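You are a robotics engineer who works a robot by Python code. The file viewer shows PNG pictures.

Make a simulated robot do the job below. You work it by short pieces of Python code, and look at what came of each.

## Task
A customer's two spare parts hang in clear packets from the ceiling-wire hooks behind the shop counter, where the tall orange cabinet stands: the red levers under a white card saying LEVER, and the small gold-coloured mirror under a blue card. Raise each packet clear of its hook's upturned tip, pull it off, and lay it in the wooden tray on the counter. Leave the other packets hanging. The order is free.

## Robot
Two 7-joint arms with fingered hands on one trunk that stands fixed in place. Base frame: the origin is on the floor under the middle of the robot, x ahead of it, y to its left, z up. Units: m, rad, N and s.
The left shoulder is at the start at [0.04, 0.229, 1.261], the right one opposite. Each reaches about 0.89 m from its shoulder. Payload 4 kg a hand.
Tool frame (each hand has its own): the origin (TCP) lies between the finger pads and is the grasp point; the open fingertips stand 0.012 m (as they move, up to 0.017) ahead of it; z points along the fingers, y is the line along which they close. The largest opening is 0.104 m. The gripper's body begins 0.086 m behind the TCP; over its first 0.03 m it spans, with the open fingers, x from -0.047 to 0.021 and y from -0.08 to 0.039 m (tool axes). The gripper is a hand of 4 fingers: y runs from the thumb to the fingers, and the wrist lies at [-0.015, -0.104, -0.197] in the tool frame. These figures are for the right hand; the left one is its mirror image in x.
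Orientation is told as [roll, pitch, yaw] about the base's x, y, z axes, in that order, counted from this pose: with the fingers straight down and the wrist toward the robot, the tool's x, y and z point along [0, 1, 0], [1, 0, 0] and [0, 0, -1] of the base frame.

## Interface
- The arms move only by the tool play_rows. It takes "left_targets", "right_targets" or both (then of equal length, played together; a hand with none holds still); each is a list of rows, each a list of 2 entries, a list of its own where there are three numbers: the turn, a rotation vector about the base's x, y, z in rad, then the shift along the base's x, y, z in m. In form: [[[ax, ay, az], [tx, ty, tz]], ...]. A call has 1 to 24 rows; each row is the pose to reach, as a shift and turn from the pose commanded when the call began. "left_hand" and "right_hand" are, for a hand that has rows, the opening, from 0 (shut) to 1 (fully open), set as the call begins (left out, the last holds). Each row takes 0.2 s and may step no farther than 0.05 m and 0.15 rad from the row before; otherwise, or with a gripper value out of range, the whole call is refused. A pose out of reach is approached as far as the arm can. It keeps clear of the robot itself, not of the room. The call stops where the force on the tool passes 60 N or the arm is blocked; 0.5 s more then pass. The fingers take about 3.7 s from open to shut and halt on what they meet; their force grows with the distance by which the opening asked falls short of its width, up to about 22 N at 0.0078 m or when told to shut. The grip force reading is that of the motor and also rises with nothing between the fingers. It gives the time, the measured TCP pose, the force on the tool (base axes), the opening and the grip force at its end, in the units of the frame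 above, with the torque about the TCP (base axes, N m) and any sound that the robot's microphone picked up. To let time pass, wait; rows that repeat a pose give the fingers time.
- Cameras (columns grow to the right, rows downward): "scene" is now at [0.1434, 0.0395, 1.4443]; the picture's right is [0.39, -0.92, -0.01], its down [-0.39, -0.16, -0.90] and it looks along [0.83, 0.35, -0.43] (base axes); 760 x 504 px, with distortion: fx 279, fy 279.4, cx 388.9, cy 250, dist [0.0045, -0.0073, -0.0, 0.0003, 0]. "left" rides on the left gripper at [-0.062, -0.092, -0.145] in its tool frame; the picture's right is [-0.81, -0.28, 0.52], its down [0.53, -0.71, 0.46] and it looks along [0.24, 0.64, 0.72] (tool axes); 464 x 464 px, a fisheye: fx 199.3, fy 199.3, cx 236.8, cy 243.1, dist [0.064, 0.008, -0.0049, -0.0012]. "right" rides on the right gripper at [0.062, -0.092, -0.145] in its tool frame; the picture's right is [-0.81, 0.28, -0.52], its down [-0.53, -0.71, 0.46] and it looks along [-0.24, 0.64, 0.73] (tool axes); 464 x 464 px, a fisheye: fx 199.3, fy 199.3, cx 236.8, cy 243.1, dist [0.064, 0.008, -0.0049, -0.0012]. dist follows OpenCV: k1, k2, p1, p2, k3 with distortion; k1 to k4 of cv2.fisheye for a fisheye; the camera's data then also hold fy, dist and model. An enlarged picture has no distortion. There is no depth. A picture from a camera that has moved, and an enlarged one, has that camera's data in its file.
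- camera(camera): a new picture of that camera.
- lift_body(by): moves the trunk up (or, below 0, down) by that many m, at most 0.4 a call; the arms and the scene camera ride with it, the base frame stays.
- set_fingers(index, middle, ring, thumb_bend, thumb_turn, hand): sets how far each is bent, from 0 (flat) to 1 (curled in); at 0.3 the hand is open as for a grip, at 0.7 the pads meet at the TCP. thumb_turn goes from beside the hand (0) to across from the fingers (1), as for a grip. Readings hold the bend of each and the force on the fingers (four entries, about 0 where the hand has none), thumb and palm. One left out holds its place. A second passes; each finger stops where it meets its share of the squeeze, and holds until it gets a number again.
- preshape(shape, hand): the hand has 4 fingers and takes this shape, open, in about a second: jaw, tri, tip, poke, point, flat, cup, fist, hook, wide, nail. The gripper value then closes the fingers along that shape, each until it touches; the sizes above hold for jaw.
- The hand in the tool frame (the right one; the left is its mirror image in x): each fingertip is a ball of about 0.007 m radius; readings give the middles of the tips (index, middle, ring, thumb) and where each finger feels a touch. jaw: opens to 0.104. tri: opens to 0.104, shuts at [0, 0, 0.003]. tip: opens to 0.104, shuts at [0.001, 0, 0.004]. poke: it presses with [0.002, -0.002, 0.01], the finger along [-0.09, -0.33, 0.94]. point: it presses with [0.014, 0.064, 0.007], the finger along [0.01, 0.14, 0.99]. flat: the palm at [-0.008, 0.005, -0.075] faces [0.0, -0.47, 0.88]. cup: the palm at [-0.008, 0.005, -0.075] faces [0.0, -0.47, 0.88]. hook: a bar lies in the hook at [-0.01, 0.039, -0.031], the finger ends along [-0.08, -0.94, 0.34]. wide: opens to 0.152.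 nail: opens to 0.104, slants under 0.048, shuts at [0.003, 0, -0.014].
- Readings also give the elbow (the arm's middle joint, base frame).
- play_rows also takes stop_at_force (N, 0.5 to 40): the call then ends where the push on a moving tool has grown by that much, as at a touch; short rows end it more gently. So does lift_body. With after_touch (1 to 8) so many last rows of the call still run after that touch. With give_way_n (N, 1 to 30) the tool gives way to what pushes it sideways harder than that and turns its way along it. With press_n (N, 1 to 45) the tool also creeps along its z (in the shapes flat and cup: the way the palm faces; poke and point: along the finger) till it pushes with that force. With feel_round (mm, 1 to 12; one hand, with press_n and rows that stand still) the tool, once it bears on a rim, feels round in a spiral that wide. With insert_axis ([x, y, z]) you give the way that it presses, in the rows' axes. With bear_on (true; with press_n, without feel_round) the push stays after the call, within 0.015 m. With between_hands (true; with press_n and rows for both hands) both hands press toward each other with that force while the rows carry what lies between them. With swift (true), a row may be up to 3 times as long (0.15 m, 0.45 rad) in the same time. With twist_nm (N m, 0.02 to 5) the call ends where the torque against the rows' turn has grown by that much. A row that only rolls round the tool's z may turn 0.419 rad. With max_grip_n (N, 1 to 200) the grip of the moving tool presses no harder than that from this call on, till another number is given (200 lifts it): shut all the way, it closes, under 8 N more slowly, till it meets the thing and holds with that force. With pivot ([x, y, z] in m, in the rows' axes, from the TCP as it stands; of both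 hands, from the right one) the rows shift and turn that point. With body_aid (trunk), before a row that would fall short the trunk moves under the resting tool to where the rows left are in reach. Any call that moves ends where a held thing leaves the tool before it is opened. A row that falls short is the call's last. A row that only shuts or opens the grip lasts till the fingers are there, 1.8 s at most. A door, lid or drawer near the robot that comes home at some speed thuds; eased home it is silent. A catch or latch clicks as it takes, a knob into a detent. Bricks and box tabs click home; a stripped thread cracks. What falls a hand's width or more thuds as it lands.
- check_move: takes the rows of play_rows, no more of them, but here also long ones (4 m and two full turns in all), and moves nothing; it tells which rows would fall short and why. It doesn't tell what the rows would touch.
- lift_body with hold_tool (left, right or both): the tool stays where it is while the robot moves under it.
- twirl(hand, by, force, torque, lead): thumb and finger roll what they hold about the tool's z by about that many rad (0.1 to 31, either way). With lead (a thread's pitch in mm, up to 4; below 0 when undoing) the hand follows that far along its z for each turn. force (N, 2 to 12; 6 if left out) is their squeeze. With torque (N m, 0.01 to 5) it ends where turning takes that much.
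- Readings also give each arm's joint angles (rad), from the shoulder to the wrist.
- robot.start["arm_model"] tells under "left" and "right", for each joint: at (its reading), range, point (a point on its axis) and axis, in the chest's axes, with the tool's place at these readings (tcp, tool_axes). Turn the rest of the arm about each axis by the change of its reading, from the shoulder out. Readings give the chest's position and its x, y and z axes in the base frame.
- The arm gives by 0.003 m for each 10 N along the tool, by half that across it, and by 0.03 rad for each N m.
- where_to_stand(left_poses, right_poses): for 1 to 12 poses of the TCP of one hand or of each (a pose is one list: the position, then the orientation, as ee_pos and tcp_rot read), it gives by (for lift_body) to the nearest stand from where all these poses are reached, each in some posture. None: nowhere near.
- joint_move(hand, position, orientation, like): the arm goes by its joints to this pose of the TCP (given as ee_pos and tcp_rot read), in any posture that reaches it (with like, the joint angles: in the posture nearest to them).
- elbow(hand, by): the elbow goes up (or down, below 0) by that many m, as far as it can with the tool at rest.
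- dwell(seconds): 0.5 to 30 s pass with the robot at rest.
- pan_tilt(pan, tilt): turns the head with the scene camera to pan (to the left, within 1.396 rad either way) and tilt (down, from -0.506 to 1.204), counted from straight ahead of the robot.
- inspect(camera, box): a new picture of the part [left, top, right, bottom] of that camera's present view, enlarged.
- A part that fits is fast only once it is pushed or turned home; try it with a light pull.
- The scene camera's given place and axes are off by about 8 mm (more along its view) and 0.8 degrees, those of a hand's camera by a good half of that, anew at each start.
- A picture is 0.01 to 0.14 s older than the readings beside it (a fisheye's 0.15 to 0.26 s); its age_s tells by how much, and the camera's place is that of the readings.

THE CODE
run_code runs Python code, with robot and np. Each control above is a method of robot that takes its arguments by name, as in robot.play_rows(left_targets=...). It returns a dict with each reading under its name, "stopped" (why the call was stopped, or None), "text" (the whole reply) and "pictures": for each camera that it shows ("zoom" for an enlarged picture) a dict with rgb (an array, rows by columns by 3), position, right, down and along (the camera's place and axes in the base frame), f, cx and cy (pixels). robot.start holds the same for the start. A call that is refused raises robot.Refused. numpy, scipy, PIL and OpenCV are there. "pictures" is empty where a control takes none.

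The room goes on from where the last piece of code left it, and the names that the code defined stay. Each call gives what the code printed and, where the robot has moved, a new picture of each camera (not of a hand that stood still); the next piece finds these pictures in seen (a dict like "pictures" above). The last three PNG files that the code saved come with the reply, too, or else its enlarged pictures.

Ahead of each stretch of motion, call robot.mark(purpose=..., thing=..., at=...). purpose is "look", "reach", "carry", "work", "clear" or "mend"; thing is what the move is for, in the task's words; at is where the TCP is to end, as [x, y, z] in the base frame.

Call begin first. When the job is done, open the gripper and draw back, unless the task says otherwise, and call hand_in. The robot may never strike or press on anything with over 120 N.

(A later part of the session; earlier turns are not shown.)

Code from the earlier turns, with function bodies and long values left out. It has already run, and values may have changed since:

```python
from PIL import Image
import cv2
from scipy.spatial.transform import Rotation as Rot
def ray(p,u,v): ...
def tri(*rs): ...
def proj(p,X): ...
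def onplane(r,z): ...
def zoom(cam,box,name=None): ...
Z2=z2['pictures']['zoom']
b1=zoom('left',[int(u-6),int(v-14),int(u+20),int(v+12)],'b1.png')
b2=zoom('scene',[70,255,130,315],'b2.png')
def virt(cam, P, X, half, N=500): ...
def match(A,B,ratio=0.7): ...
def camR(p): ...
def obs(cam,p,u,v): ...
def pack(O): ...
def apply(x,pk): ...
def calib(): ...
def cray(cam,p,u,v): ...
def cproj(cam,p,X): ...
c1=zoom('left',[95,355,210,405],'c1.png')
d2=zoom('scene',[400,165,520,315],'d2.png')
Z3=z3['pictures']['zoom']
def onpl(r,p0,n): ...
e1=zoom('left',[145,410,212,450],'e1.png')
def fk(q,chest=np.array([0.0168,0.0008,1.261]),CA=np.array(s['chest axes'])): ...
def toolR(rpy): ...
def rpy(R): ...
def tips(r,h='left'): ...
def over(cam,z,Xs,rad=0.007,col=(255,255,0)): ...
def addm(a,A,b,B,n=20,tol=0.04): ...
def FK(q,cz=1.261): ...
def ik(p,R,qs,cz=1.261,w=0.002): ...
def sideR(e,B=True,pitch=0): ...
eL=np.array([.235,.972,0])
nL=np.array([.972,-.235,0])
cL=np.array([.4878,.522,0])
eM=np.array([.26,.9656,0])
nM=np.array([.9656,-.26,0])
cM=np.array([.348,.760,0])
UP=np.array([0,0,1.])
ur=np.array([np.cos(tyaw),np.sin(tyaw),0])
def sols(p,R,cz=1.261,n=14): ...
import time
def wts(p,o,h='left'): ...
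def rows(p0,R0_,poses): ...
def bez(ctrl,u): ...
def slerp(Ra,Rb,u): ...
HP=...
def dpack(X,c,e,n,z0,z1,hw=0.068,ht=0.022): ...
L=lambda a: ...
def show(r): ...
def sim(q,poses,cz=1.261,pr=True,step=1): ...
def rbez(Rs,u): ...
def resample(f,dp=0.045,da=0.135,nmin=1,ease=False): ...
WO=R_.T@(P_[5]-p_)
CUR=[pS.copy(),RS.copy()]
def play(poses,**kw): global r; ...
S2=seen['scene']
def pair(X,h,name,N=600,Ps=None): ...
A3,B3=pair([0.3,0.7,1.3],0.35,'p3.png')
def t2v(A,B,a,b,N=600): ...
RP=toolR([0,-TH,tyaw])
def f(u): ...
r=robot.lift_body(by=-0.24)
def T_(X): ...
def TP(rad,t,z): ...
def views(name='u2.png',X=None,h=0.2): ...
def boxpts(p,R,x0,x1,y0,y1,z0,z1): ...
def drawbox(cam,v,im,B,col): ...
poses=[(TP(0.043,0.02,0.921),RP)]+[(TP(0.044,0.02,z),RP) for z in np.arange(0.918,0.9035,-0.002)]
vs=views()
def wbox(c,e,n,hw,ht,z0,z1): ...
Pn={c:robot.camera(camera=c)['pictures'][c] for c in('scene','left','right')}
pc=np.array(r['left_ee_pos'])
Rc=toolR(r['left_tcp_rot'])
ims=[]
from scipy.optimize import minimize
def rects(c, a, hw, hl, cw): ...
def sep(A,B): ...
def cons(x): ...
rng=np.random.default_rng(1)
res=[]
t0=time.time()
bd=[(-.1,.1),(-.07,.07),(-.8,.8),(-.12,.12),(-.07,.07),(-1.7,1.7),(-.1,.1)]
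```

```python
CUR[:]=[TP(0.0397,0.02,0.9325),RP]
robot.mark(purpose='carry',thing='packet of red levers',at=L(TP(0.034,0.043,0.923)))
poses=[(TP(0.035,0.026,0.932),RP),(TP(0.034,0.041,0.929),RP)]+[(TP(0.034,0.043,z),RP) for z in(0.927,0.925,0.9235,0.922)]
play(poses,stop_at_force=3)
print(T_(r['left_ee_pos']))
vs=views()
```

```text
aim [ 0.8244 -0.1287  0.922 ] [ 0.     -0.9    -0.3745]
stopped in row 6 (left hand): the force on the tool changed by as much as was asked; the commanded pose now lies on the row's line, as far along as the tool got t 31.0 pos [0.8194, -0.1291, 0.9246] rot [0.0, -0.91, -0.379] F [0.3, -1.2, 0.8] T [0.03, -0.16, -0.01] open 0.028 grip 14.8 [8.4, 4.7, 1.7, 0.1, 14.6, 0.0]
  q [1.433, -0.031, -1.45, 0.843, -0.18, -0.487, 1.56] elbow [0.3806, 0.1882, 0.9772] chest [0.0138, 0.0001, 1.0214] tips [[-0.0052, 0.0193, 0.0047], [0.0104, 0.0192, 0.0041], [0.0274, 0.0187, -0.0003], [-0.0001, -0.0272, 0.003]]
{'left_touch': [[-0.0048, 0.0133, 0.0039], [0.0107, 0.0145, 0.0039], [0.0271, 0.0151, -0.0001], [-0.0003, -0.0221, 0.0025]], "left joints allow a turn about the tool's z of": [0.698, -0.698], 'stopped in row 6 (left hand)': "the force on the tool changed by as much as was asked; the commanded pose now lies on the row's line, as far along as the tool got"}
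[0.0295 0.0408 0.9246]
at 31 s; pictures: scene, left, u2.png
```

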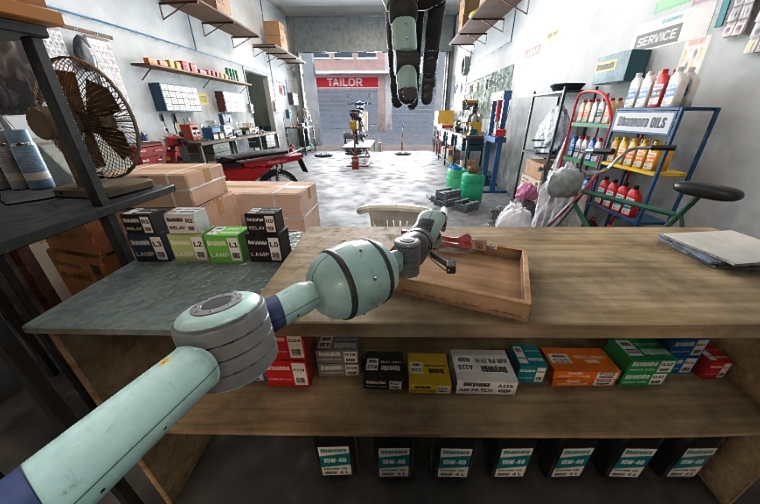

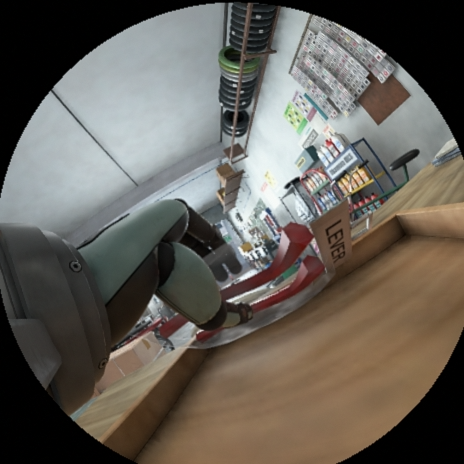

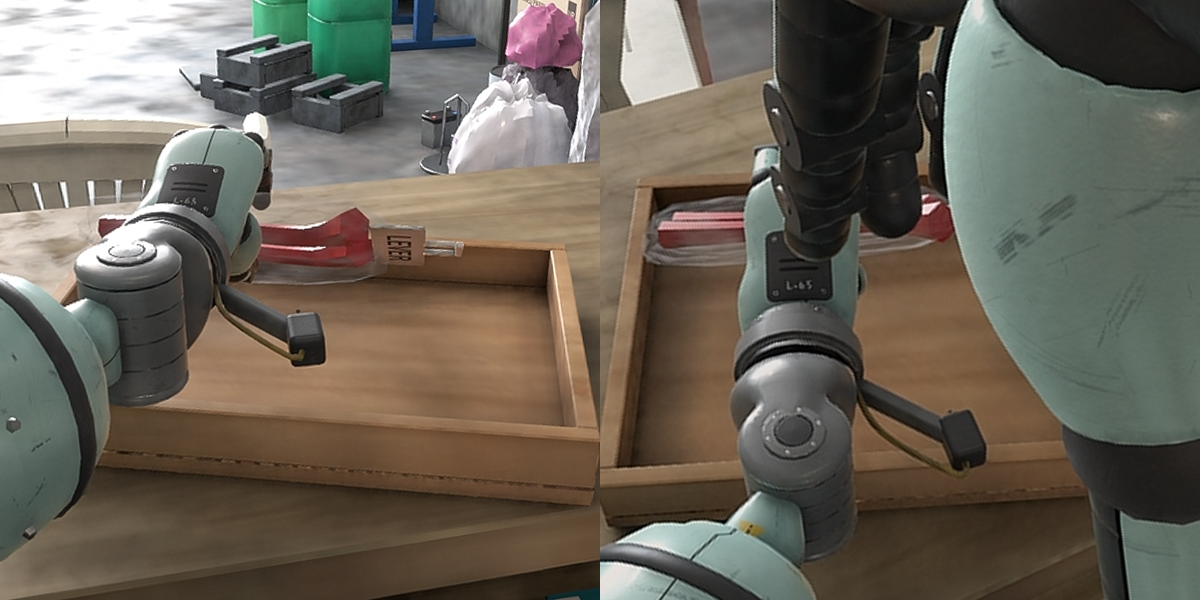

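```python
CUR[:]=[TP(0.034,0.043,0.923),RP]
robot.mark(purpose='carry',thing='packet of red levers',at=L(TP(-0.031,0.043,0.908)))
ss=[0.01,0.03,0.07,0.13,0.2,0.28,0.37,0.46,0.56,0.66,0.76,0.86,0.94,1.0]
poses=[(TP(0.034-0.065*a,0.043,0.923-0.015*min(1,a*1.15)),RP) for a in ss]
play(poses,left_hand=1.0)
print(T_(r['left_ee_pos']),[T_(x) for x in tips(r)])
vs=views()
```

```text
aim [ 0.7639 -0.1049  0.908 ] [ 0.     -0.9    -0.3745]
None t 39.3 pos [0.7592, -0.1032, 0.9084] rot [0.0, -0.905, -0.377] F [-0.6, 0.5, -0.1] T [0.03, -0.03, 0.0] open 0.0979 grip 0.2 [0.1, 0.1, 0.1, 0.0, 0.1, 0.0]
  q [1.375, 0.175, -1.464, 1.288, -0.178, -0.724, 1.538] elbow [0.3772, 0.259, 0.9564] chest [0.0139, 0.0001, 1.0215] tips [[-0.0061, 0.0579, 0.003], [0.0109, 0.0591, 0.0041], [0.0274, 0.0599, 0.0003], [-0.0001, -0.0589, 0.0017]]
{"left joints allow a turn about the tool's z of": [1.745, -1.745]}
[-0.036   0.0429  0.9084] [array([0.0021, 0.0367, 0.9521]), array([0.0038, 0.0537, 0.9523]), array([0.0013, 0.0702, 0.9553]), array([-0.071 ,  0.0428,  0.861 ])]
at 40 s; pictures: scene, left, u2.png
```

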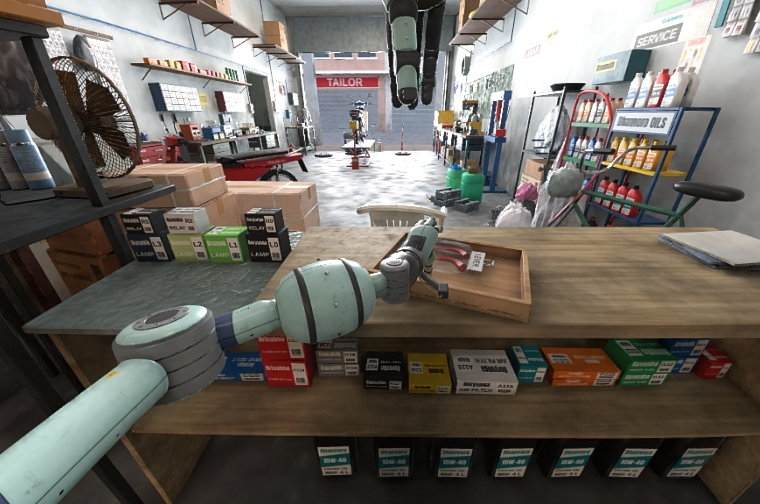

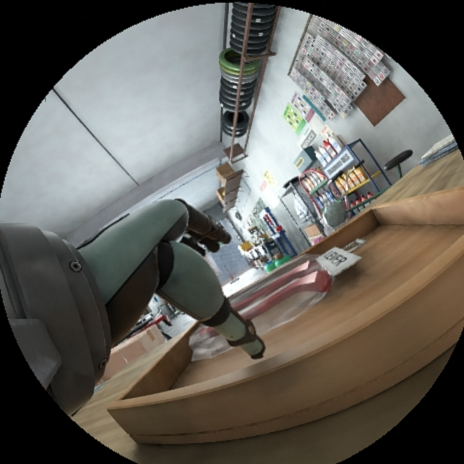

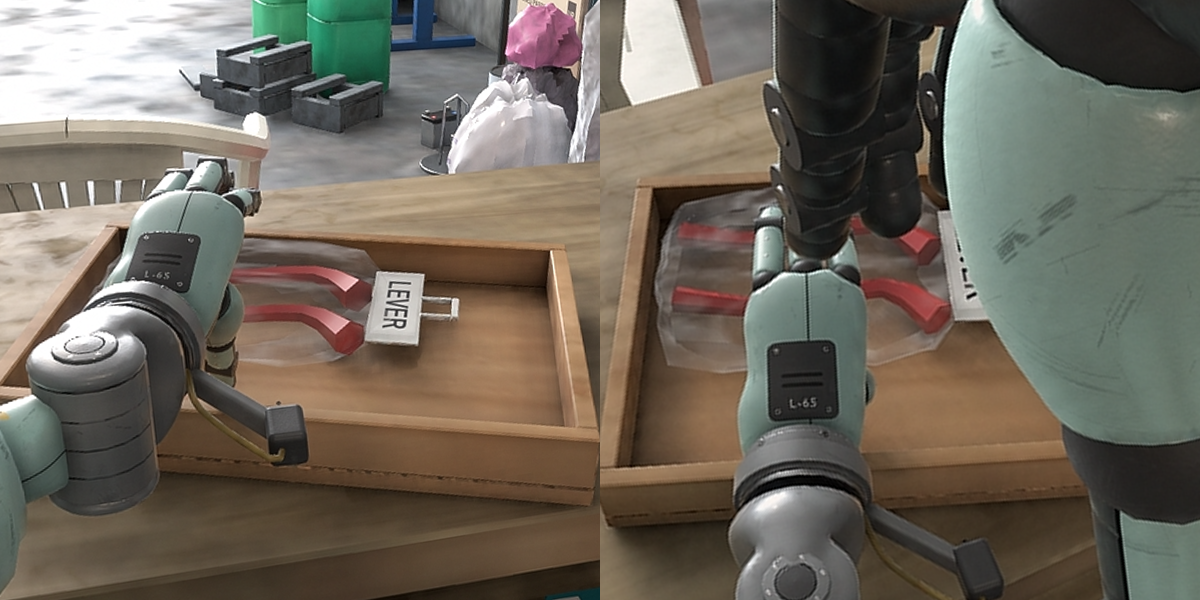

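```python
for uv in[(377,271),(423,274),(419,344),(365,341),(459,309)]: print(T_(onplane(cray('scene',vs[0],*uv),0.861)))
Pl=robot.camera(camera='left')['pictures']['left']
vl=virt('left',Pl,TP(0.02,-0.06,0.86),0.07,600);Image.fromarray(vl['rgb']).save('w1.png')
print(r['text'])
```

```text
[ 0.1014 -0.0398  0.861 ]
[ 0.1005 -0.0743  0.861 ]
[-0.0086 -0.0761  0.861 ]
[-0.0091 -0.0405  0.861 ]
[ 0.0459 -0.1017  0.861 ]
time: 39.3
left_ee_pos: [0.7592, -0.1032, 0.9084]
left_tcp_rot: [0.0, -0.905, -0.377]
left_contact_force: [-0.6, 0.5, -0.1]
left_torque: [0.03, -0.03, 0.0]
left_opening: 0.0979
left_gripper_force: 0.2
left_shape: jaw
left_bend: [0.31, 0.3, 0.3, 0.14, 0.97]
left_finger forces: [0.1, 0.1, 0.1, 0.0, 0.1, 0.0]
left_fingertips: [[-0.0061, 0.0579, 0.003], [0.0109, 0.0591, 0.0041], [0.0274, 0.0599, 0.0003], [-0.0001, -0.0589, 0.0017]]
left_joint angles: [1.375, 0.175, -1.464, 1.288, -0.178, -0.724, 1.538]
left_elbow: [0.3772, 0.259, 0.9564]
right_ee_pos: [0.4525, -0.0168, 1.2254]
right_tcp_rot: [-0.002, -0.001, 0.0]
right_contact_force: [-0.2, -0.2, 0.6]
right_torque: [0.03, 0.0, -0.02]
right_opening: 0.1037
right_gripper_force: 0.0
right_shape: jaw
right_bend: [0.3, 0.3, 0.3, 0.3, 0.97]
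right_finger forces: [0.0, 0.0, 0.0, 0.0, 0.0, 0.0]
right_fingertips: [[0.0059, 0.0587, 0.0025], [-0.0111, 0.0589, 0.004], [-0.0278, 0.0594, 0.0], [-0.0003, -0.058, 0.0014]]
right_joint angles: [2.508, 0.305, -1.548, 1.44, -1.321, 1.71, -1.988]
right_elbow: [0.2385, -0.3041, 1.2917]
left joints allow a turn about the tool's z of: [1.745, -1.745]
trunk travel left (down, up): [-0.226, 0.281]
chest position: [0.0139, 0.0001, 1.0215]
chest axes: [[0.9999, 0.0, -0.0137], [0.0, 1.0, 0.0], [0.0137, 0.0, 0.9999]]
head pan, tilt: [0.002, 0.45]
at 42 s; pictures: w1.png
```

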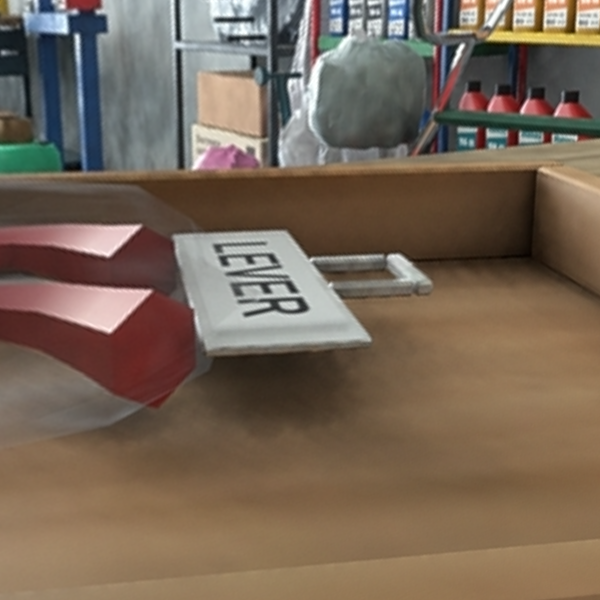

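```python
def place(phi,al,be,yaw=0.,rb=0.065,tr_=-0.158,gl=0.026,gz=0.08):
    d=Rot.from_rotvec(yaw*UP).apply(ur);e=np.cross(d,UP)
    z=e*np.cos(phi)+d*np.sin(phi);R=np.stack([np.cross(UP,z),UP,z],1)
    sl=Rot.from_rotvec(-be*UP).apply(ur);Q=Rot.from_rotvec(al*np.cross(UP,sl)).as_matrix()
    piv=TP(rb,tr_,0.842)
    p=piv+Q@(-gz*d-(0.055+gl)*e+0.0205*UP)
    cs={k:T_(piv+Q@(-a*d-b*e+h*UP)).round(3) for k,(a,b,h) in dict(BL=(0,.11,0),TR=(.12,0,0),TL=(.12,.11,0),BRtop=(0,0,.035),TRtop=(.12,0,.035)).items()}
    return p,Q@R,cs
qn=np.array(r['left_joint angles']);CZ=1.0215
for phi in(0.785,0.87):
  for al,be in((0.67,0.35),(0.67,0.55),(0.6,0.55),(0.6,0.75),(0.75,0.35)):
    p,R,cs=place(phi,al,be);q,e=ik(p,R,qn,CZ)
    ck=robot.check_move(left_targets=rows(CUR[0],CUR[1],[(p+0.004*ur,R)]))['text'].split('\n')[0][:110]
    print(phi,al,be,'tcp',T_(p).round(3),'wr',T_(p+R@WO).round(3),'cam',T_(p+R@HP[5]).round(3),'th',T_(p+R@[0,-.058,0]).round(3),q.round(2),round(e,3),ck);print('    ',cs)
for phi in(0,0.8):
    RM=sideR(eM,True,phi);gM=cM-0.026*eM+1.097*UP
    print('grasp',phi);sols(gM,RM,CZ,20)
```

```text
0.785 0.67 0.35 tcp [ 0.018 -0.089  0.922] wr [-0.151  0.081  0.935] cam [-0.15  -0.022  0.948] th [-0.016 -0.077  0.877] [ 1.41 -0.3  -1.39  0.19 -0.05  0.57  1.61] 0.016 left hand would fall short: row 1 (row 1: the arm is stretched; short by 0.029 m and 0.14 rad; no clear postur
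     {'BL': array([ 0.073, -0.051,  0.865]), 'TR': array([-0.032, -0.166,  0.912]), 'TL': array([-0.024, -0.059,  0.935]), 'BRtop': array([ 0.085, -0.165,  0.869]), 'TRtop': array([-0.012, -0.174,  0.939])}
0.785 0.67 0.55 tcp [ 0.016 -0.096  0.927] wr [-0.147  0.079  0.95 ] cam [-0.15  -0.025  0.951] th [-0.014 -0.077  0.881] [ 1.44 -0.31 -1.42  0.19 -0.1   0.59  1.58] 0.019 left hand would fall short: row 1 (row 1: the arm is stretched; short by 0.032 m and 0.157 rad; no clear postu
     {'BL': array([ 0.076, -0.054,  0.878]), 'TR': array([-0.036, -0.17 ,  0.906]), 'TL': array([-0.026, -0.066,  0.941]), 'BRtop': array([ 0.084, -0.169,  0.869]), 'TRtop': array([-0.018, -0.181,  0.933])}
0.785 0.6 0.55 tcp [ 0.011 -0.093  0.921] wr [-0.152  0.082  0.928] cam [-0.156 -0.021  0.933] th [-0.017 -0.076  0.873] [ 1.4  -0.3  -1.34  0.19 -0.06  0.62  1.44] 0.016 left hand would fall short: row 1 (row 1: the arm is stretched; short by 0.025 m and 0.122 rad; no clear postu
     {'BL': array([ 0.074, -0.053,  0.874]), 'TR': array([-0.04 , -0.167,  0.9  ]), 'TL': array([-0.031, -0.063,  0.932]), 'BRtop': array([ 0.082, -0.168,  0.871]), 'TRtop': array([-0.023, -0.178,  0.929])}
0.785 0.6 0.75 tcp [ 0.008 -0.098  0.923] wr [-0.15   0.082  0.935] cam [-0.158 -0.022  0.93 ] th [-0.016 -0.076  0.875] [ 1.41 -0.3  -1.37  0.19 -0.06  0.65  1.36] 0.017 left hand would fall short: row 1 (row 1: the arm is stretched; short by 0.028 m and 0.14 rad; no clear postur
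     {'BL': array([ 0.075, -0.057,  0.884]), 'TR': array([-0.044, -0.168,  0.892]), 'TL': array([-0.034, -0.067,  0.934]), 'BRtop': array([ 0.079, -0.171,  0.871]), 'TRtop': array([-0.029, -0.182,  0.92 ])}
0.785 0.75 0.35 tcp [ 0.024 -0.091  0.927] wr [-0.144  0.078  0.957] cam [-0.141 -0.026  0.967] th [-0.013 -0.078  0.885] [ 1.46 -0.31 -1.48  0.19 -0.11  0.54  1.79] 0.021 left hand would fall short: row 1 (row 1: the arm is stretched; short by 0.034 m and 0.157 rad; no clear postu
     {'BL': array([ 0.075, -0.051,  0.868]), 'TR': array([-0.027, -0.168,  0.919]), 'TL': array([-0.017, -0.062,  0.945]), 'BRtop': array([ 0.087, -0.166,  0.868]), 'TRtop': array([-0.004, -0.177,  0.944])}
0.87 0.67 0.35 tcp [ 0.018 -0.089  0.922] wr [-0.163  0.068  0.94 ] cam [-0.155 -0.035  0.948] th [-0.016 -0.077  0.877] [ 1.42 -0.32 -1.37  0.19 -0.08  0.5   1.57] 0.007 left hand would fall short: row 1 (row 1: the arm is stretched; short by 0.021 m and 0.087 rad; no clear postu
     {'BL': array([ 0.073, -0.051,  0.865]), 'TR': array([-0.032, -0.166,  0.912]), 'TL': array([-0.024, -0.059,  0.935]), 'BRtop': array([ 0.085, -0.165,  0.869]), 'TRtop': array([-0.012, -0.174,  0.939])}
0.87 0.67 0.55 tcp [ 0.016 -0.096  0.927] wr [-0.159  0.066  0.953] cam [-0.155 -0.037  0.949] th [-0.014 -0.077  0.881] [ 1.44 -0.32 -1.41  0.19 -0.11  0.52  1.53] 0.009 left hand would fall short: row 1 (row 1: the arm is stretched; short by 0.023 m and 0.087 rad; no clear postu
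     {'BL': array([ 0.076, -0.054,  0.878]), 'TR': array([-0.036, -0.17 ,  0.906]), 'TL': array([-0.026, -0.066,  0.941]), 'BRtop': array([ 0.084, -0.169,  0.869]), 'TRtop': array([-0.018, -0.181,  0.933])}
0.87 0.6 0.55 tcp [ 0.011 -0.093  0.921] wr [-0.164  0.07   0.931] cam [-0.161 -0.034  0.932] th [-0.017 -0.076  0.873] [ 1.4  -0.31 -1.32  0.19 -0.06  0.55  1.37] 0.006 left hand would fall short: row 1 (row 1: the arm is stretched; short by 0.018 m and 0.087 rad; no clear postu
     {'BL': array([ 0.074, -0.053,  0.874]), 'TR': array([-0.04 , -0.167,  0.9  ]), 'TL': array([-0.031, -0.063,  0.932]), 'BRtop': array([ 0.082, -0.168,  0.871]), 'TRtop': array([-0.023, -0.178,  0.929])}
0.87 0.6 0.75 tcp [ 0.008 -0.098  0.923] wr [-0.163  0.07   0.936] cam [-0.163 -0.034  0.927] th [-0.016 -0.076  0.875] [ 1.41 -0.31 -1.34  0.19 -0.08  0.59  1.29] 0.007 left hand would fall short: row 1 (row 1: the arm is stretched; short by 0.019 m and 0.087 rad; no clear postu
     {'BL': array([ 0.075, -0.057,  0.884]), 'TR': array([-0.044, -0.168,  0.892]), 'TL': array([-0.034, -0.067,  0.934]), 'BRtop': array([ 0.079, -0.171,  0.871]), 'TRtop': array([-0.029, -0.182,  0.92 ])}
0.87 0.75 0.35 tcp [ 0.024 -0.091  0.927] wr [-0.154  0.065  0.963] cam [-0.146 -0.038  0.967] th [-0.013 -0.078  0.885] [ 1.47 -0.32 -1.49  0.19 -0.13  0.47  1.77] 0.012 left hand would fall short: row 1 (row 1: the arm is stretched; short by 0.028 m and 0.122 rad; no clear postu
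     {'BL': array([ 0.075, -0.051,  0.868]), 'TR': array([-0.027, -0.168,  0.919]), 'TL': array([-0.017, -0.062,  0.945]), 'BRtop': array([ 0.087, -0.166,  0.868]), 'TRtop': array([-0.004, -0.177,  0.944])}
grasp 0
   [-0.26  2.22 -0.14  1.78  0.84 -1.99 -2.61] [0.12 0.51 1.21]
   [-0.26  2.22 -0.14  1.78  0.84 -1.99 -2.61] [0.12 0.51 1.21]
   [-0.26  2.23 -0.14  1.78  0.85 -1.98 -2.6 ] [0.12 0.51 1.21]
   [ 0.63  0.74  0.26  1.78 -1.11 -1.74  2.17] [0.21 0.47 0.84]
   [ 1.14 -0.    0.92  1.78 -1.86 -0.79  2.09] [0.36 0.25 0.89]
   [ 1.94 -0.18  1.8   1.77  2.37 -0.49 -2.65] [0.36 0.2  1.14]
   [ 1.62 -0.2   1.45  1.78  0.22  0.39 -0.32] [0.38 0.19 1.04]
   [ 1.94 -0.18  1.8   1.78 -0.76  0.48  0.48] [0.36 0.2  1.14]
   [ 1.19 -0.04  0.99  1.78  1.21  0.72 -1.02] [0.37 0.24 0.91]
   [ 1.06  0.06  0.84  1.78  1.38  0.89 -1.09] [0.35 0.27 0.87]
   [ 0.91  0.22  0.66  1.78  1.57  1.13 -1.11] [0.32 0.32 0.84]
   [ 0.66  0.65  0.32  1.78  1.95  1.65 -1.01] [0.23 0.45 0.83]
   [-0.37  2.55 -0.36  1.78 -1.98  1.68  0.74] [0.17 0.43 1.27]
grasp 0.8
   [ 1.24  0.6   0.3   1.41 -1.27 -1.99  1.48] [0.31 0.43 0.96]
   [ 1.32  0.45  0.48  1.41 -1.48 -1.81  1.44] [0.34 0.39 0.97]
   [ 1.67  0.08  1.04  1.41 -2.11 -1.28  1.56] [0.38 0.28 1.07]
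   [ 1.79  0.03  1.19  1.41 -2.29 -1.17  1.65] [0.37 0.27 1.11]
   [ 1.79  0.02  1.2   1.41 -2.3  -1.16  1.65] [0.37 0.27 1.11]
   [ 2.45  0.07  2.07  1.41  2.74 -0.99  2.45] [0.27 0.28 1.28]
   [ 2.4   0.04  2.    1.41  2.84 -0.97  2.38] [0.28 0.27 1.27]
   [ 1.72  0.05  1.11  1.41  0.95  1.22 -1.54] [0.38 0.27 1.09]
   [ 1.64  0.1   1.    1.41  1.08  1.31 -1.6 ] [0.38 0.29 1.06]
   [ 1.59  0.13  0.92  1.41  1.17  1.37 -1.63] [0.38 0.3  1.05]
   [ 1.46  0.25  0.73  1.41  1.38  1.55 -1.69] [0.37 0.33 1.01]
   [-0.19  2.34 -0.08  1.41 -1.66  1.81 -0.22] [0.11 0.48 1.25]
   [ 1.24  0.6   0.3   1.41  1.87  1.99 -1.66] [0.31 0.43 0.96]
at 46 s; pictures: scene
```

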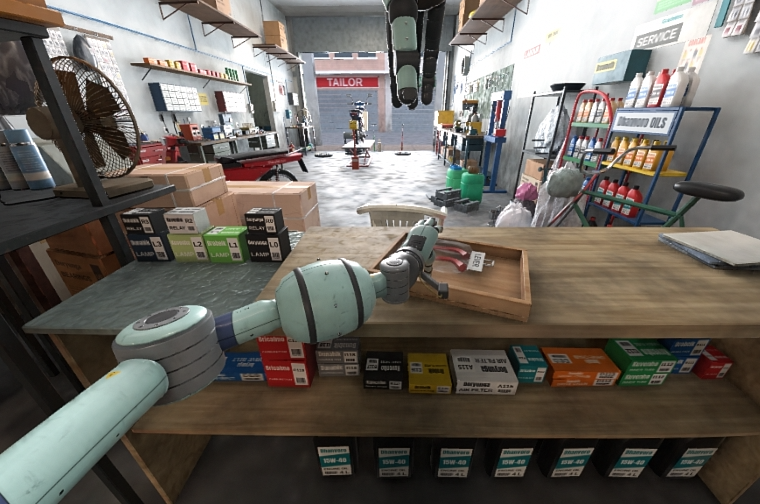

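```python
robot.mark(purpose='look',thing='packet with the gold mirror',at=r['left_ee_pos'])
r=robot.pan_tilt(pan=1.05,tilt=0.15)
S3=robot.camera(camera='scene')['pictures']['scene'];print(S3['position'])
m1=virt('scene',S3,np.array([0.25,0.65,1.08]),0.17,700)
m2=virt('scene',S3,np.array([0.347,0.597,1.47]),0.14,700)
Image.fromarray(np.hstack([m1['rgb'],m2['rgb']])).save('m1.png')
Image.fromarray(np.hstack([cv2.resize(A3['rgb'][360:600,160:400],None,fx=3,fy=3,interpolation=cv2.INTER_CUBIC),cv2.resize(Z3['rgb'][284:464,284:464],None,fx=4,fy=4,interpolation=cv2.INTER_CUBIC)])).save('m2.png')
```

```text
[0.0981 0.0895 1.2339]
at 48 s; pictures: scene, m1.png, m2.png
```

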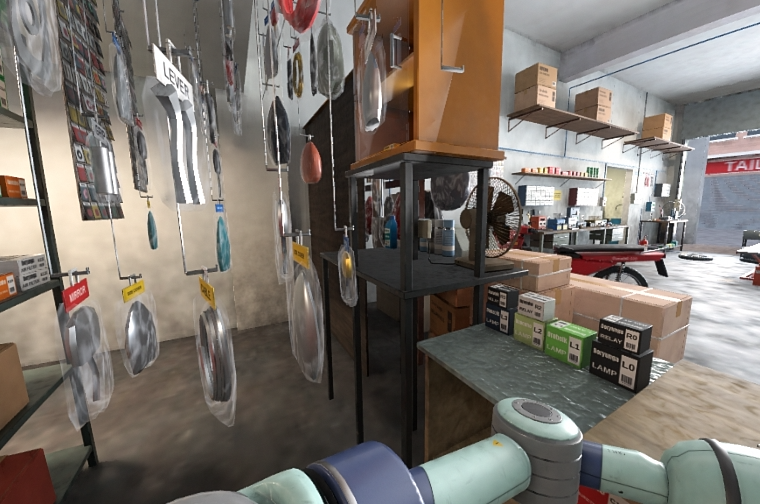

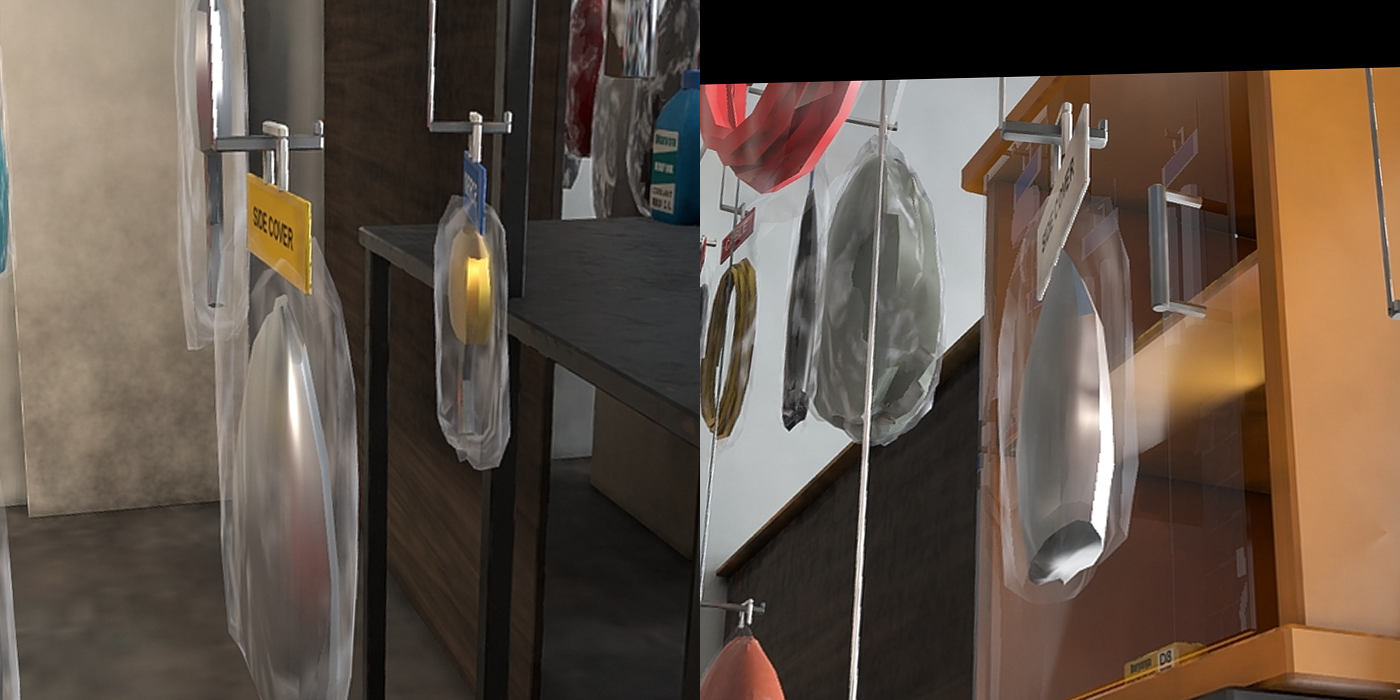

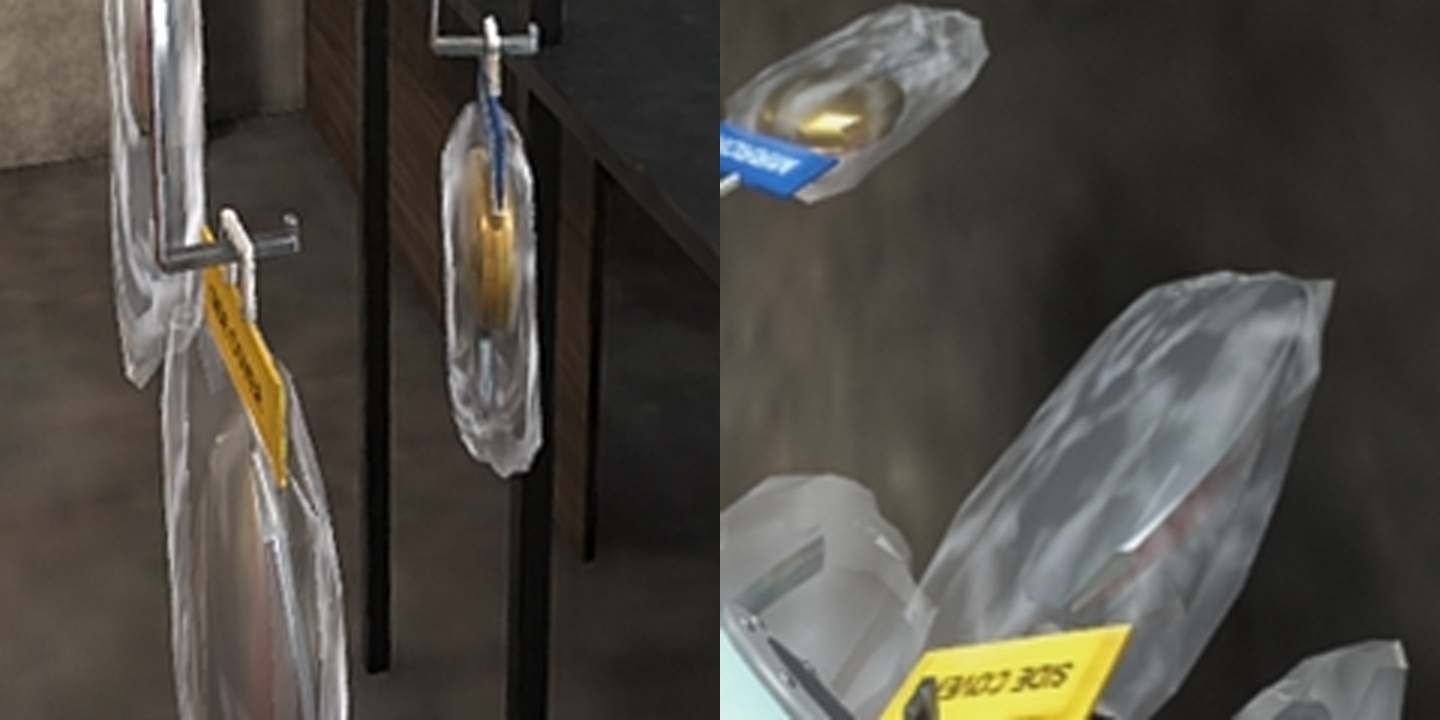

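```python
a3c=lambda x,y:cray('scene',A3,160+(x-1)/3,360+(y-1)/3);z3c=lambda x,y:cray('left',Z3,284+(x-721.5)/4,284+(y-1.5)/4)
print('Y near bottom',tri(cray('scene',m1,309,293),a3c(283,484),z3c(1131,625)))
print('Y far bottom',tri(cray('scene',m1,250,252),z3c(927,650)))
print('Y far top',tri(cray('scene',m1,249,173),a3c(207,228)))
print('Y tip',tri(cray('scene',m1,318,122),a3c(291,216)))
print('M tip',tri(cray('scene',m1,508,112),a3c(533,27),cray('left',b1,169,200),cray('scene',b2,414,79)))
print('M nearB',tri(cray('scene',m1,484,235),a3c(499,208),cray('left',b1,418,220),cray('scene',b2,470,413)))
print('M farT',tri(cray('scene',m1,466,152),cray('left',b1,133,210)))
print('W nearT',tri(cray('scene',m2,386,104),cray('scene',A3,401,38)))
print('W farB',tri(cray('scene',m2,340,299),cray('scene',A3,376,97),cray('left',B3,341,72)))
print('W bottom',tri(cray('scene',m2,350,598),cray('scene',A3,388,240),cray('left',B3,300,235)))
print('CABLE2 card nearB',tri(cray('scene',S3,216,307),cray('scene',S2,232,420)))
ims=[]
for cam,v in(('scene',A3),('left',B3),('scene',m2)):
    im=v['rgb'].copy();drawbox(cam,v,im,wbox(np.array([0.347,0.597,0]),eM,nM,0.065,0.022,1.385,1.535),(0,255,0));ims.append(im[-600:])
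Image.fromarray(np.hstack(ims)).save('w2.png')
```

```text
Y near bottom (array([0.201 , 0.541 , 1.1438]), [0.0004, 0.0002, 0.0002])
Y far bottom (array([0.1973, 0.652 , 1.1417]), [0.0006, 0.0006])
Y far top (array([0.1977, 0.649 , 1.1787]), [0.0002, 0.0002])
Y tip (array([0.2183, 0.599 , 1.2048]), [0.0002, 0.0002])
M tip (array([0.3659, 0.7553, 1.1989]), [0.0007, 0.0001, 0.0004, 0.0004])
M nearB (array([0.3348, 0.7091, 1.1365]), [0.0018, 0.0011, 0.0004, 0.0004])
M farT (array([0.3622, 0.8142, 1.1711]), [0.0008, 0.0008])
W nearT (array([0.3357, 0.5475, 1.5715]), [0.0001, 0.0001])
W farB (array([0.3618, 0.6483, 1.5346]), [0.0014, 0.0011, 0.0004])
W bottom (array([0.3472, 0.5948, 1.3903]), [0.0082, 0.0082, 0.0037])
CABLE2 card nearB (array([0.0631, 0.5895, 1.0886]), [0.001, 0.001])
at 48 s; pictures: w2.png
```

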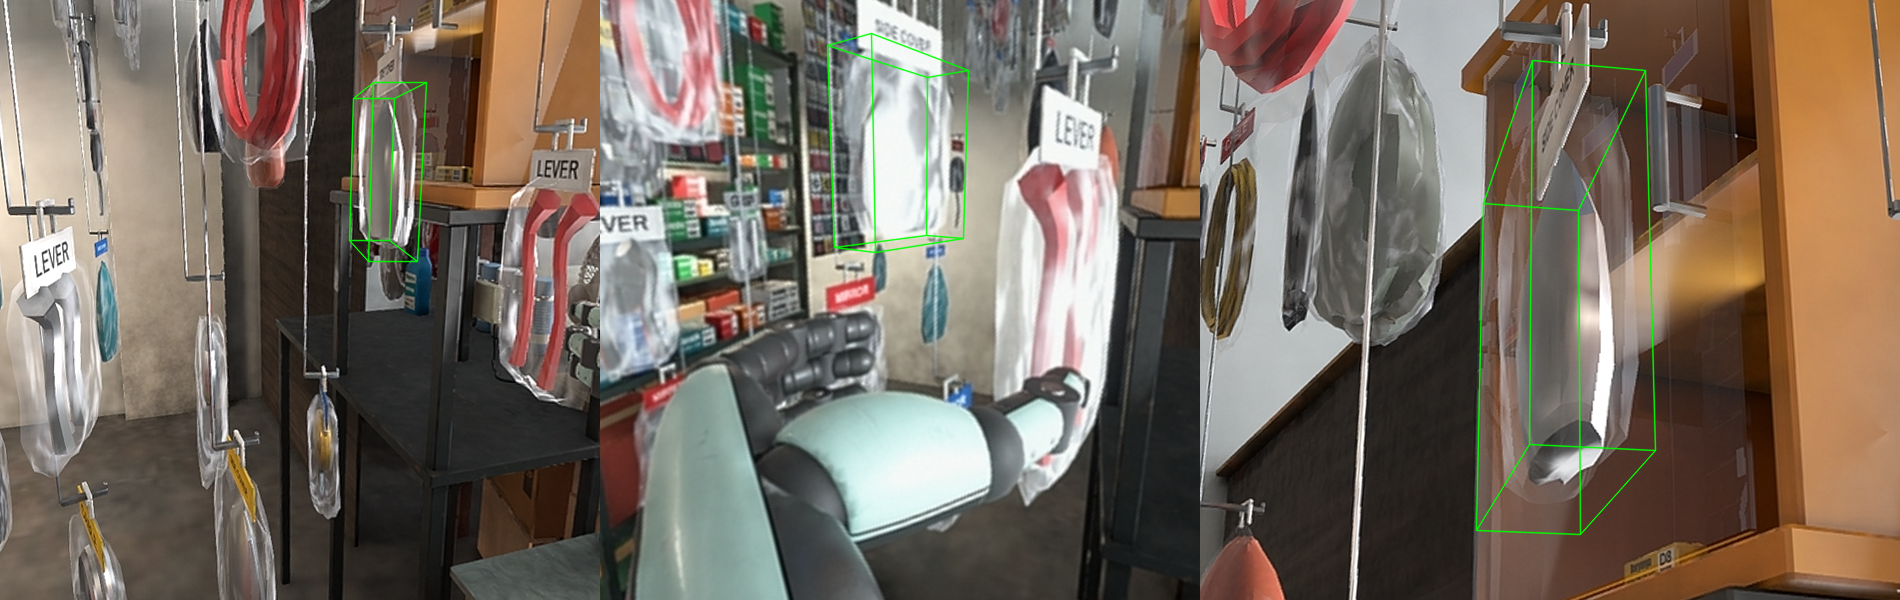

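```python
PHI=0.92;RM=sideR(eM,True,PHI);cM=np.array([.348,.761,0]);gM=cM-0.025*eM+1.106*UP
ex,ey=np.array([1.,0,0]),np.array([0,1.,0])
OB=dict(Y=(np.array([.199,.596,0]),ey,ex,.94,1.21,.08,.024),Yw=(np.array([.175,.596,0]),ey,ex,1.2,2,.003,.003),W=(np.array([.348,.597,0]),eM,nM,1.385,1.6,.065,.022),C=(np.array([.06,.645,0]),ey,ex,.88,1.16,.08,.025),C1=(np.array([.2,.49,0]),ey,ex,1.46,1.7,.08,.03),
 M=(cM,eM,nM,1.017,1.137,.055,.018),Mc=(cM,eM,nM,1.137,1.173,.053,.002),Mh=(cM,eM,nM,1.173,1.2,.015,.027),H=(cL,eL,nL,1.495,2,.004,.027))
def dbox(X,c,e,n,z0,z1,hw,ht):
    d=X-c
    return np.linalg.norm(np.stack([np.maximum(abs(d@e)-hw,0),np.maximum(abs(d@n)-ht,0),np.maximum(np.maximum(z0-d[:,2],d[:,2]-z1),0)],1),axis=1)
def spheres(p,R,P,yo=0.04):
    H=[([x,yo,0.003],.009) for x in(-.006,.011,.028)]+[([x,yo+.008,z],.01) for x in(-.012,.012,.035) for z in(-.025,-.05)]+[([0,-yo-.002,.003],.01),([0,-yo-.005,-.03],.012),([0,-.045,-.065],.018)]+[([x,.028,-.085],.017) for x in(-.008,.03)]+[([.012,-.02,-.11],.038),([.015,-.065,-.135],.042),([-.062,-.092,-.15],.025),([-.06,-.115,-.15],.015)]
    S=[(p+R@np.array(a),b) for a,b in H]
    S+=[(P[5],.058),(P[3],.068),(P[3]+(P[5]-P[3])*.66,.075),(P[3]+(P[5]-P[3])*.33,.04),((P[1]+P[3])/2,.045)]
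    return np.array([a for a,b in S]),np.array([b for a,b in S])
def clear(poses,o,yo=0.04):
    out={}
    for i,((p,R),(q,e,P)) in enumerate(zip(poses,o)):
        X,rad=spheres(p,R,P,yo)
        for k,b in OB.items():
            d=dbox(X,*b)-rad;j=int(d.argmin())
            if k not in out or d[j]<out[k][0]:out[k]=(round(float(d[j]),3),i+1,j)
    return out
preM=gM-0.058*eM+0.035*UP+0.008*nM
p0,R0c=CUR[0].copy(),CUR[1].copy();w0=p0+R0c@WO;wE=preM+RM@WO;print(w0,wE,Rot.from_matrix(RM@R0c.T).magnitude())
paths={}
for nm,Rm in dict(sl=slerp(R0c,RM,.5),a=sideR([1,0.25,0],True,0.5),b=sideR([1,-0.2,0],True,0.3),c=toolR([0,-1.3,0.6])).items():
    def f(u):
        R=rbez([R0c,Rm,RM],u**1.25);return bez([w0,w0+[0,0.02,0.17],[0.66,0.3,1.12],wE],u)-R@WO,R
    poses=resample(f,da=0.14,dp=0.047);paths[nm]=poses
    allp=poses+[(preM+(gM-preM)*u,RM) for u in(.5,1)]
    print(nm,len(poses),robot.check_move(left_targets=rows(p0,R0c,allp[::-2][::-1]))['text'].split('\n')[0][:200])
    o=sim(qn,allp,CZ,step=4);print(clear(allp,o))
```

```text
[ 0.5488 -0.0025  0.9371] [0.4192 0.514  1.2934] 2.958726120500719
sl 24 every row is in reach
1 [ 1.38  0.2  -1.44  1.31 -0.17 -0.8   1.55] elb [0.38 0.27 0.96] wr [0.55 0.   0.97] tcp [ 0.77 -0.08  0.95] 0.0
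5 [ 1.43  0.31 -1.29  1.37 -0.18 -1.12  1.64] elb [0.37 0.31 0.98] wr [0.56 0.06 1.04] tcp [0.8  0.07 1.05] 0.0
9 [ 1.45  0.45 -1.16  1.39 -0.21 -1.41  1.74] elb [0.36 0.35 1.  ] wr [0.57 0.14 1.09] tcp [0.79 0.24 1.1 ] 0.0
13 [ 1.46  0.6  -1.03  1.41 -0.21 -1.7   1.82] elb [0.34 0.4  1.  ] wr [0.57 0.23 1.14] tcp [0.73 0.41 1.12] 0.0
17 [ 1.41  0.73 -0.77  1.42 -0.31 -1.99  1.82] elb [0.31 0.44 1.  ] wr [0.55 0.33 1.18] tcp [0.62 0.56 1.13] 0.0
21 [ 1.28  0.47  0.06  1.42 -1.14 -1.99  1.4 ] elb [0.34 0.39 0.96] wr [0.49 0.44 1.24] tcp [0.46 0.65 1.13] 0.0
25 [ 1.43  0.46  0.4   1.33 -1.53 -1.94  1.34] elb [0.34 0.39 1.01] wr [0.42 0.54 1.28] tcp [0.34 0.71 1.12] 0.0
26 [ 1.42  0.49  0.44  1.27 -1.49 -1.89  1.4 ] elb [0.34 0.4  1.  ] wr [0.43 0.57 1.26] tcp [0.34 0.74 1.11] 0.0
{'Y': (0.04, 24, 8), 'Yw': (0.094, 24, 13), 'W': (0.056, 24, 18), 'C': (0.178, 24, 8), 'C1': (0.194, 24, 18), 'M': (0.002, 23, 0), 'Mc': (0.007, 23, 0), 'Mh': (0.032, 26, 4), 'H': (0.148, 24, 18)}
a 24 every row is in reach
1 [ 1.37  0.2  -1.42  1.31 -0.18 -0.8   1.58] elb [0.38 0.27 0.96] wr [0.55 0.   0.97] tcp [ 0.77 -0.08  0.95] 0.0
5 [ 1.38  0.29 -1.21  1.36 -0.19 -1.13  1.76] elb [0.37 0.3  0.97] wr [0.56 0.06 1.04] tcp [0.8  0.06 1.04] 0.0
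9 [ 1.37  0.4  -1.03  1.39 -0.2  -1.45  1.93] elb [0.36 0.34 0.97] wr [0.57 0.13 1.09] tcp [0.79 0.23 1.08] 0.0
13 [ 1.36  0.54 -0.86  1.41 -0.17 -1.77  2.05] elb [0.34 0.39 0.98] wr [0.57 0.23 1.14] tcp [0.73 0.4  1.08] 0.0
17 [ 1.22  0.46 -0.27  1.42 -0.62 -1.99  1.79] elb [0.34 0.38 0.94] wr [0.54 0.34 1.18] tcp [0.61 0.55 1.08] 0.0
21 [ 1.31  0.34  0.23  1.42 -1.27 -1.99  1.45] elb [0.36 0.35 0.97] wr [0.48 0.44 1.24] tcp [0.46 0.64 1.1 ] 0.0
25 [ 1.43  0.46  0.4   1.33 -1.53 -1.94  1.34] elb [0.34 0.39 1.01] wr [0.42 0.54 1.28] tcp [0.34 0.71 1.12] 0.0
26 [ 1.42  0.49  0.44  1.27 -1.49 -1.89  1.4 ] elb [0.34 0.4  1.  ] wr [0.43 0.57 1.26] tcp [0.34 0.74 1.11] 0.0
{'Y': (0.04, 24, 8), 'Yw': (0.094, 24, 13), 'W': (0.056, 24, 18), 'C': (0.178, 24, 8), 'C1': (0.194, 24, 18), 'M': (0.009, 25, 0), 'Mc': (0.015, 26, 12), 'Mh': (0.032, 26, 4), 'H': (0.148, 24, 18)}
b 24 every row is in reach
1 [ 1.37  0.21 -1.41  1.31 -0.16 -0.78  1.58] elb [0.38 0.27 0.96] wr [0.55 0.01 0.97] tcp [ 0.77 -0.09  0.95] 0.0
5 [ 1.38  0.31 -1.17  1.37 -0.13 -1.03  1.8 ] elb [0.37 0.31 0.97] wr [0.57 0.07 1.05] tcp [0.8  0.05 1.05] 0.0
9 [ 1.37  0.44 -0.97  1.4  -0.1  -1.32  1.99] elb [0.36 0.35 0.97] wr [0.57 0.16 1.1 ] tcp [0.8  0.23 1.09] 0.0
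13 [ 1.36  0.58 -0.8   1.41 -0.06 -1.63  2.1 ] elb [0.34 0.4  0.98] wr [0.57 0.26 1.15] tcp [0.75 0.41 1.09] 0.0
17 [ 1.32  0.68 -0.53  1.42 -0.17 -1.99  2.06] elb [0.31 0.43 0.98] wr [0.53 0.36 1.2 ] tcp [0.63 0.56 1.09] 0.0
21 [ 1.32  0.38  0.22  1.41 -1.17 -1.99  1.47] elb [0.35 0.36 0.97] wr [0.48 0.45 1.25] tcp [0.47 0.65 1.11] 0.0
25 [ 1.43  0.46  0.4   1.33 -1.53 -1.94  1.34] elb [0.34 0.39 1.01] wr [0.42 0.54 1.28] tcp [0.34 0.71 1.12] 0.0
26 [ 1.42  0.49  0.44  1.27 -1.49 -1.89  1.4 ] elb [0.34 0.4  1.  ] wr [0.43 0.57 1.26] tcp [0.34 0.74 1.11] 0.0
{'Y': (0.04, 24, 8), 'Yw': (0.094, 24, 13), 'W': (0.056, 24, 18), 'C': (0.178, 24, 8), 'C1': (0.194, 24, 18), 'M': (0.004, 23, 0), 'Mc': (0.012, 23, 0), 'Mh': (0.032, 26, 4), 'H': (0.148, 24, 18)}
c 26 every row is in reach
1 [ 1.4   0.21 -1.46  1.31 -0.16 -0.79  1.52] elb [0.38 0.27 0.97] wr [0.55 0.01 0.97] tcp [ 0.77 -0.08  0.95] 0.0
5 [ 1.5   0.34 -1.38  1.37 -0.17 -1.05  1.48] elb [0.37 0.32 1.01] wr [0.56 0.07 1.05] tcp [0.8  0.06 1.06] 0.0
9 [ 1.55  0.5  -1.31  1.39 -0.23 -1.28  1.52] elb [0.36 0.37 1.02] wr [0.57 0.15 1.1 ] tcp [0.8  0.23 1.13] 0.0
13 [ 1.57  0.66 -1.22  1.41 -0.28 -1.54  1.59] elb [0.33 0.42 1.03] wr [0.57 0.24 1.14] tcp [0.74 0.4  1.18] 0.0
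17 [ 1.59  0.81 -1.11  1.42 -0.3  -1.83  1.67] elb [0.3  0.46 1.04] wr [0.55 0.33 1.18] tcp [0.63 0.55 1.19] 0.0
21 [ 1.31  0.71 -0.33  1.42 -0.83 -1.99  1.42] elb [0.31 0.45 0.98] wr [0.5  0.42 1.23] tcp [0.49 0.65 1.17] 0.0
25 [ 1.39  0.47  0.24  1.4  -1.44 -1.99  1.28] elb [0.34 0.39 1.  ] wr [0.44 0.5  1.28] tcp [0.36 0.68 1.15] 0.0
28 [ 1.42  0.49  0.44  1.27 -1.49 -1.89  1.4 ] elb [0.34 0.4  1.  ] wr [0.43 0.57 1.26] tcp [0.34 0.74 1.11] 0.0
{'Y': (0.001, 19, 19), 'Yw': (0.094, 26, 13), 'W': (0.056, 26, 18), 'C': (0.146, 19, 19), 'C1': (0.194, 26, 18), 'M': (0.007, 24, 1), 'Mc': (0.002, 25, 0), 'Mh': (0.031, 24, 0), 'H': (0.148, 26, 18)}
at 52 s; pictures: scene
```

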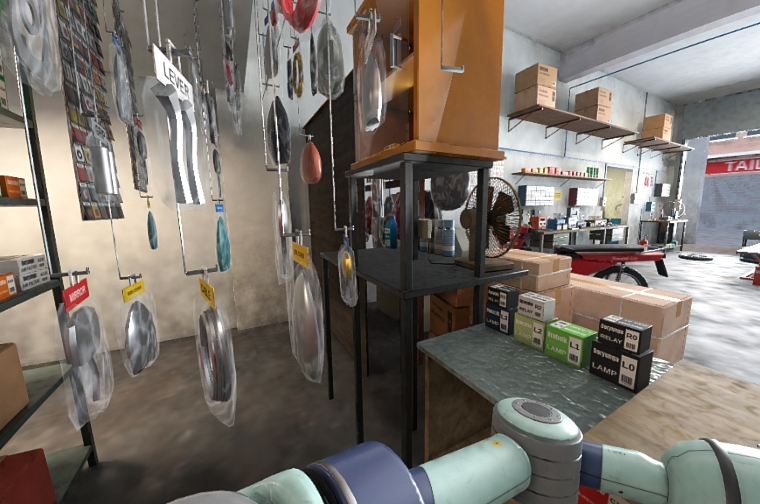

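```python
preM=gM-0.07*eM+0.035*UP+0.006*nM;wE=preM+RM@WO;Rm=sideR([1,0.25,0],True,0.5)
def f(u):
    R=rbez([R0c,Rm,RM],u**1.25);return bez([w0,w0+[0,0.0,0.17],[0.66,0.3,1.12],wE],u)-R@WO,R
def resample2(f,w,dp=0.05,da=0.15):
    us=np.linspace(0,1,301);P=[f(u) for u in us]
    d=[0]+[max(np.linalg.norm(b[0]-a[0])/dp,Rot.from_matrix(b[1]@a[1].T).magnitude()/da) for a,b in zip(P[:-1],P[1:])]
    c=np.cumsum(d);w=np.array(w,float);print('row load',c[-1]/w.sum()*w.max())
    return [f(np.interp(x,c,us)) for x in np.cumsum(w)/w.sum()*c[-1]]
poses=resample2(f,[0.65]+[1]*22+[0.55])
o=sim(qn,poses,CZ,pr=False);cl=clear(poses,o);print(cl)
ck=robot.check_move(left_targets=rows(p0,R0c,poses))['text'].split('\n')[0];print(ck)
print([T_(p+R@np.array([0,-0.058,0.002])).round(3) for p,R in poses[:3]])
if ck.startswith('every') and min(v[0] for v in cl.values())>0.012:
    robot.mark(purpose='reach',thing='packet with the gold mirror',at=L(gM))
    play(poses,left_hand=0.65)
    A4,B4=pair(cM+1.11*UP,0.12,'p1.png')
```

```text
row load 0.9429757797965151
{'Y': (0.035, 24, 8), 'Yw': (0.088, 24, 13), 'W': (0.055, 24, 18), 'C': (0.173, 24, 8), 'C1': (0.19, 24, 18), 'M': (0.021, 23, 0), 'Mc': (0.024, 23, 0), 'Mh': (0.071, 24, 0), 'H': (0.15, 24, 18)}
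every row is in reach
[array([-0.063,  0.052,  0.888]), array([-0.061,  0.075,  0.922]), array([-0.061,  0.102,  0.949])]
aim [0.3291 0.6677 1.141 ] [-0.6508  0.      2.8786]
None t 59.5 pos [0.3265, 0.6702, 1.1441] rot [-0.648, 0.001, 2.878] F [0.8, -0.2, -0.6] T [0.01, -0.01, 0.02] open 0.069 grip 0.1 [0.0, 0.0, 0.0, 0.1, 0.0, 0.0]
  q [1.504, 0.321, 0.529, 1.518, -1.749, -1.801, 1.168] elbow [0.3614, 0.3564, 1.0293] chest [0.0134, -0.0005, 1.0221] tips [[-0.0058, 0.0398, 0.005], [0.0106, 0.0411, 0.0043], [0.0275, 0.041, 0.0006], [-0.0003, -0.0417, 0.0032]]
{"left joints allow a turn about the tool's z of": [4.189, -1.571]}
at 60 s; pictures: scene, left, p1.png
```

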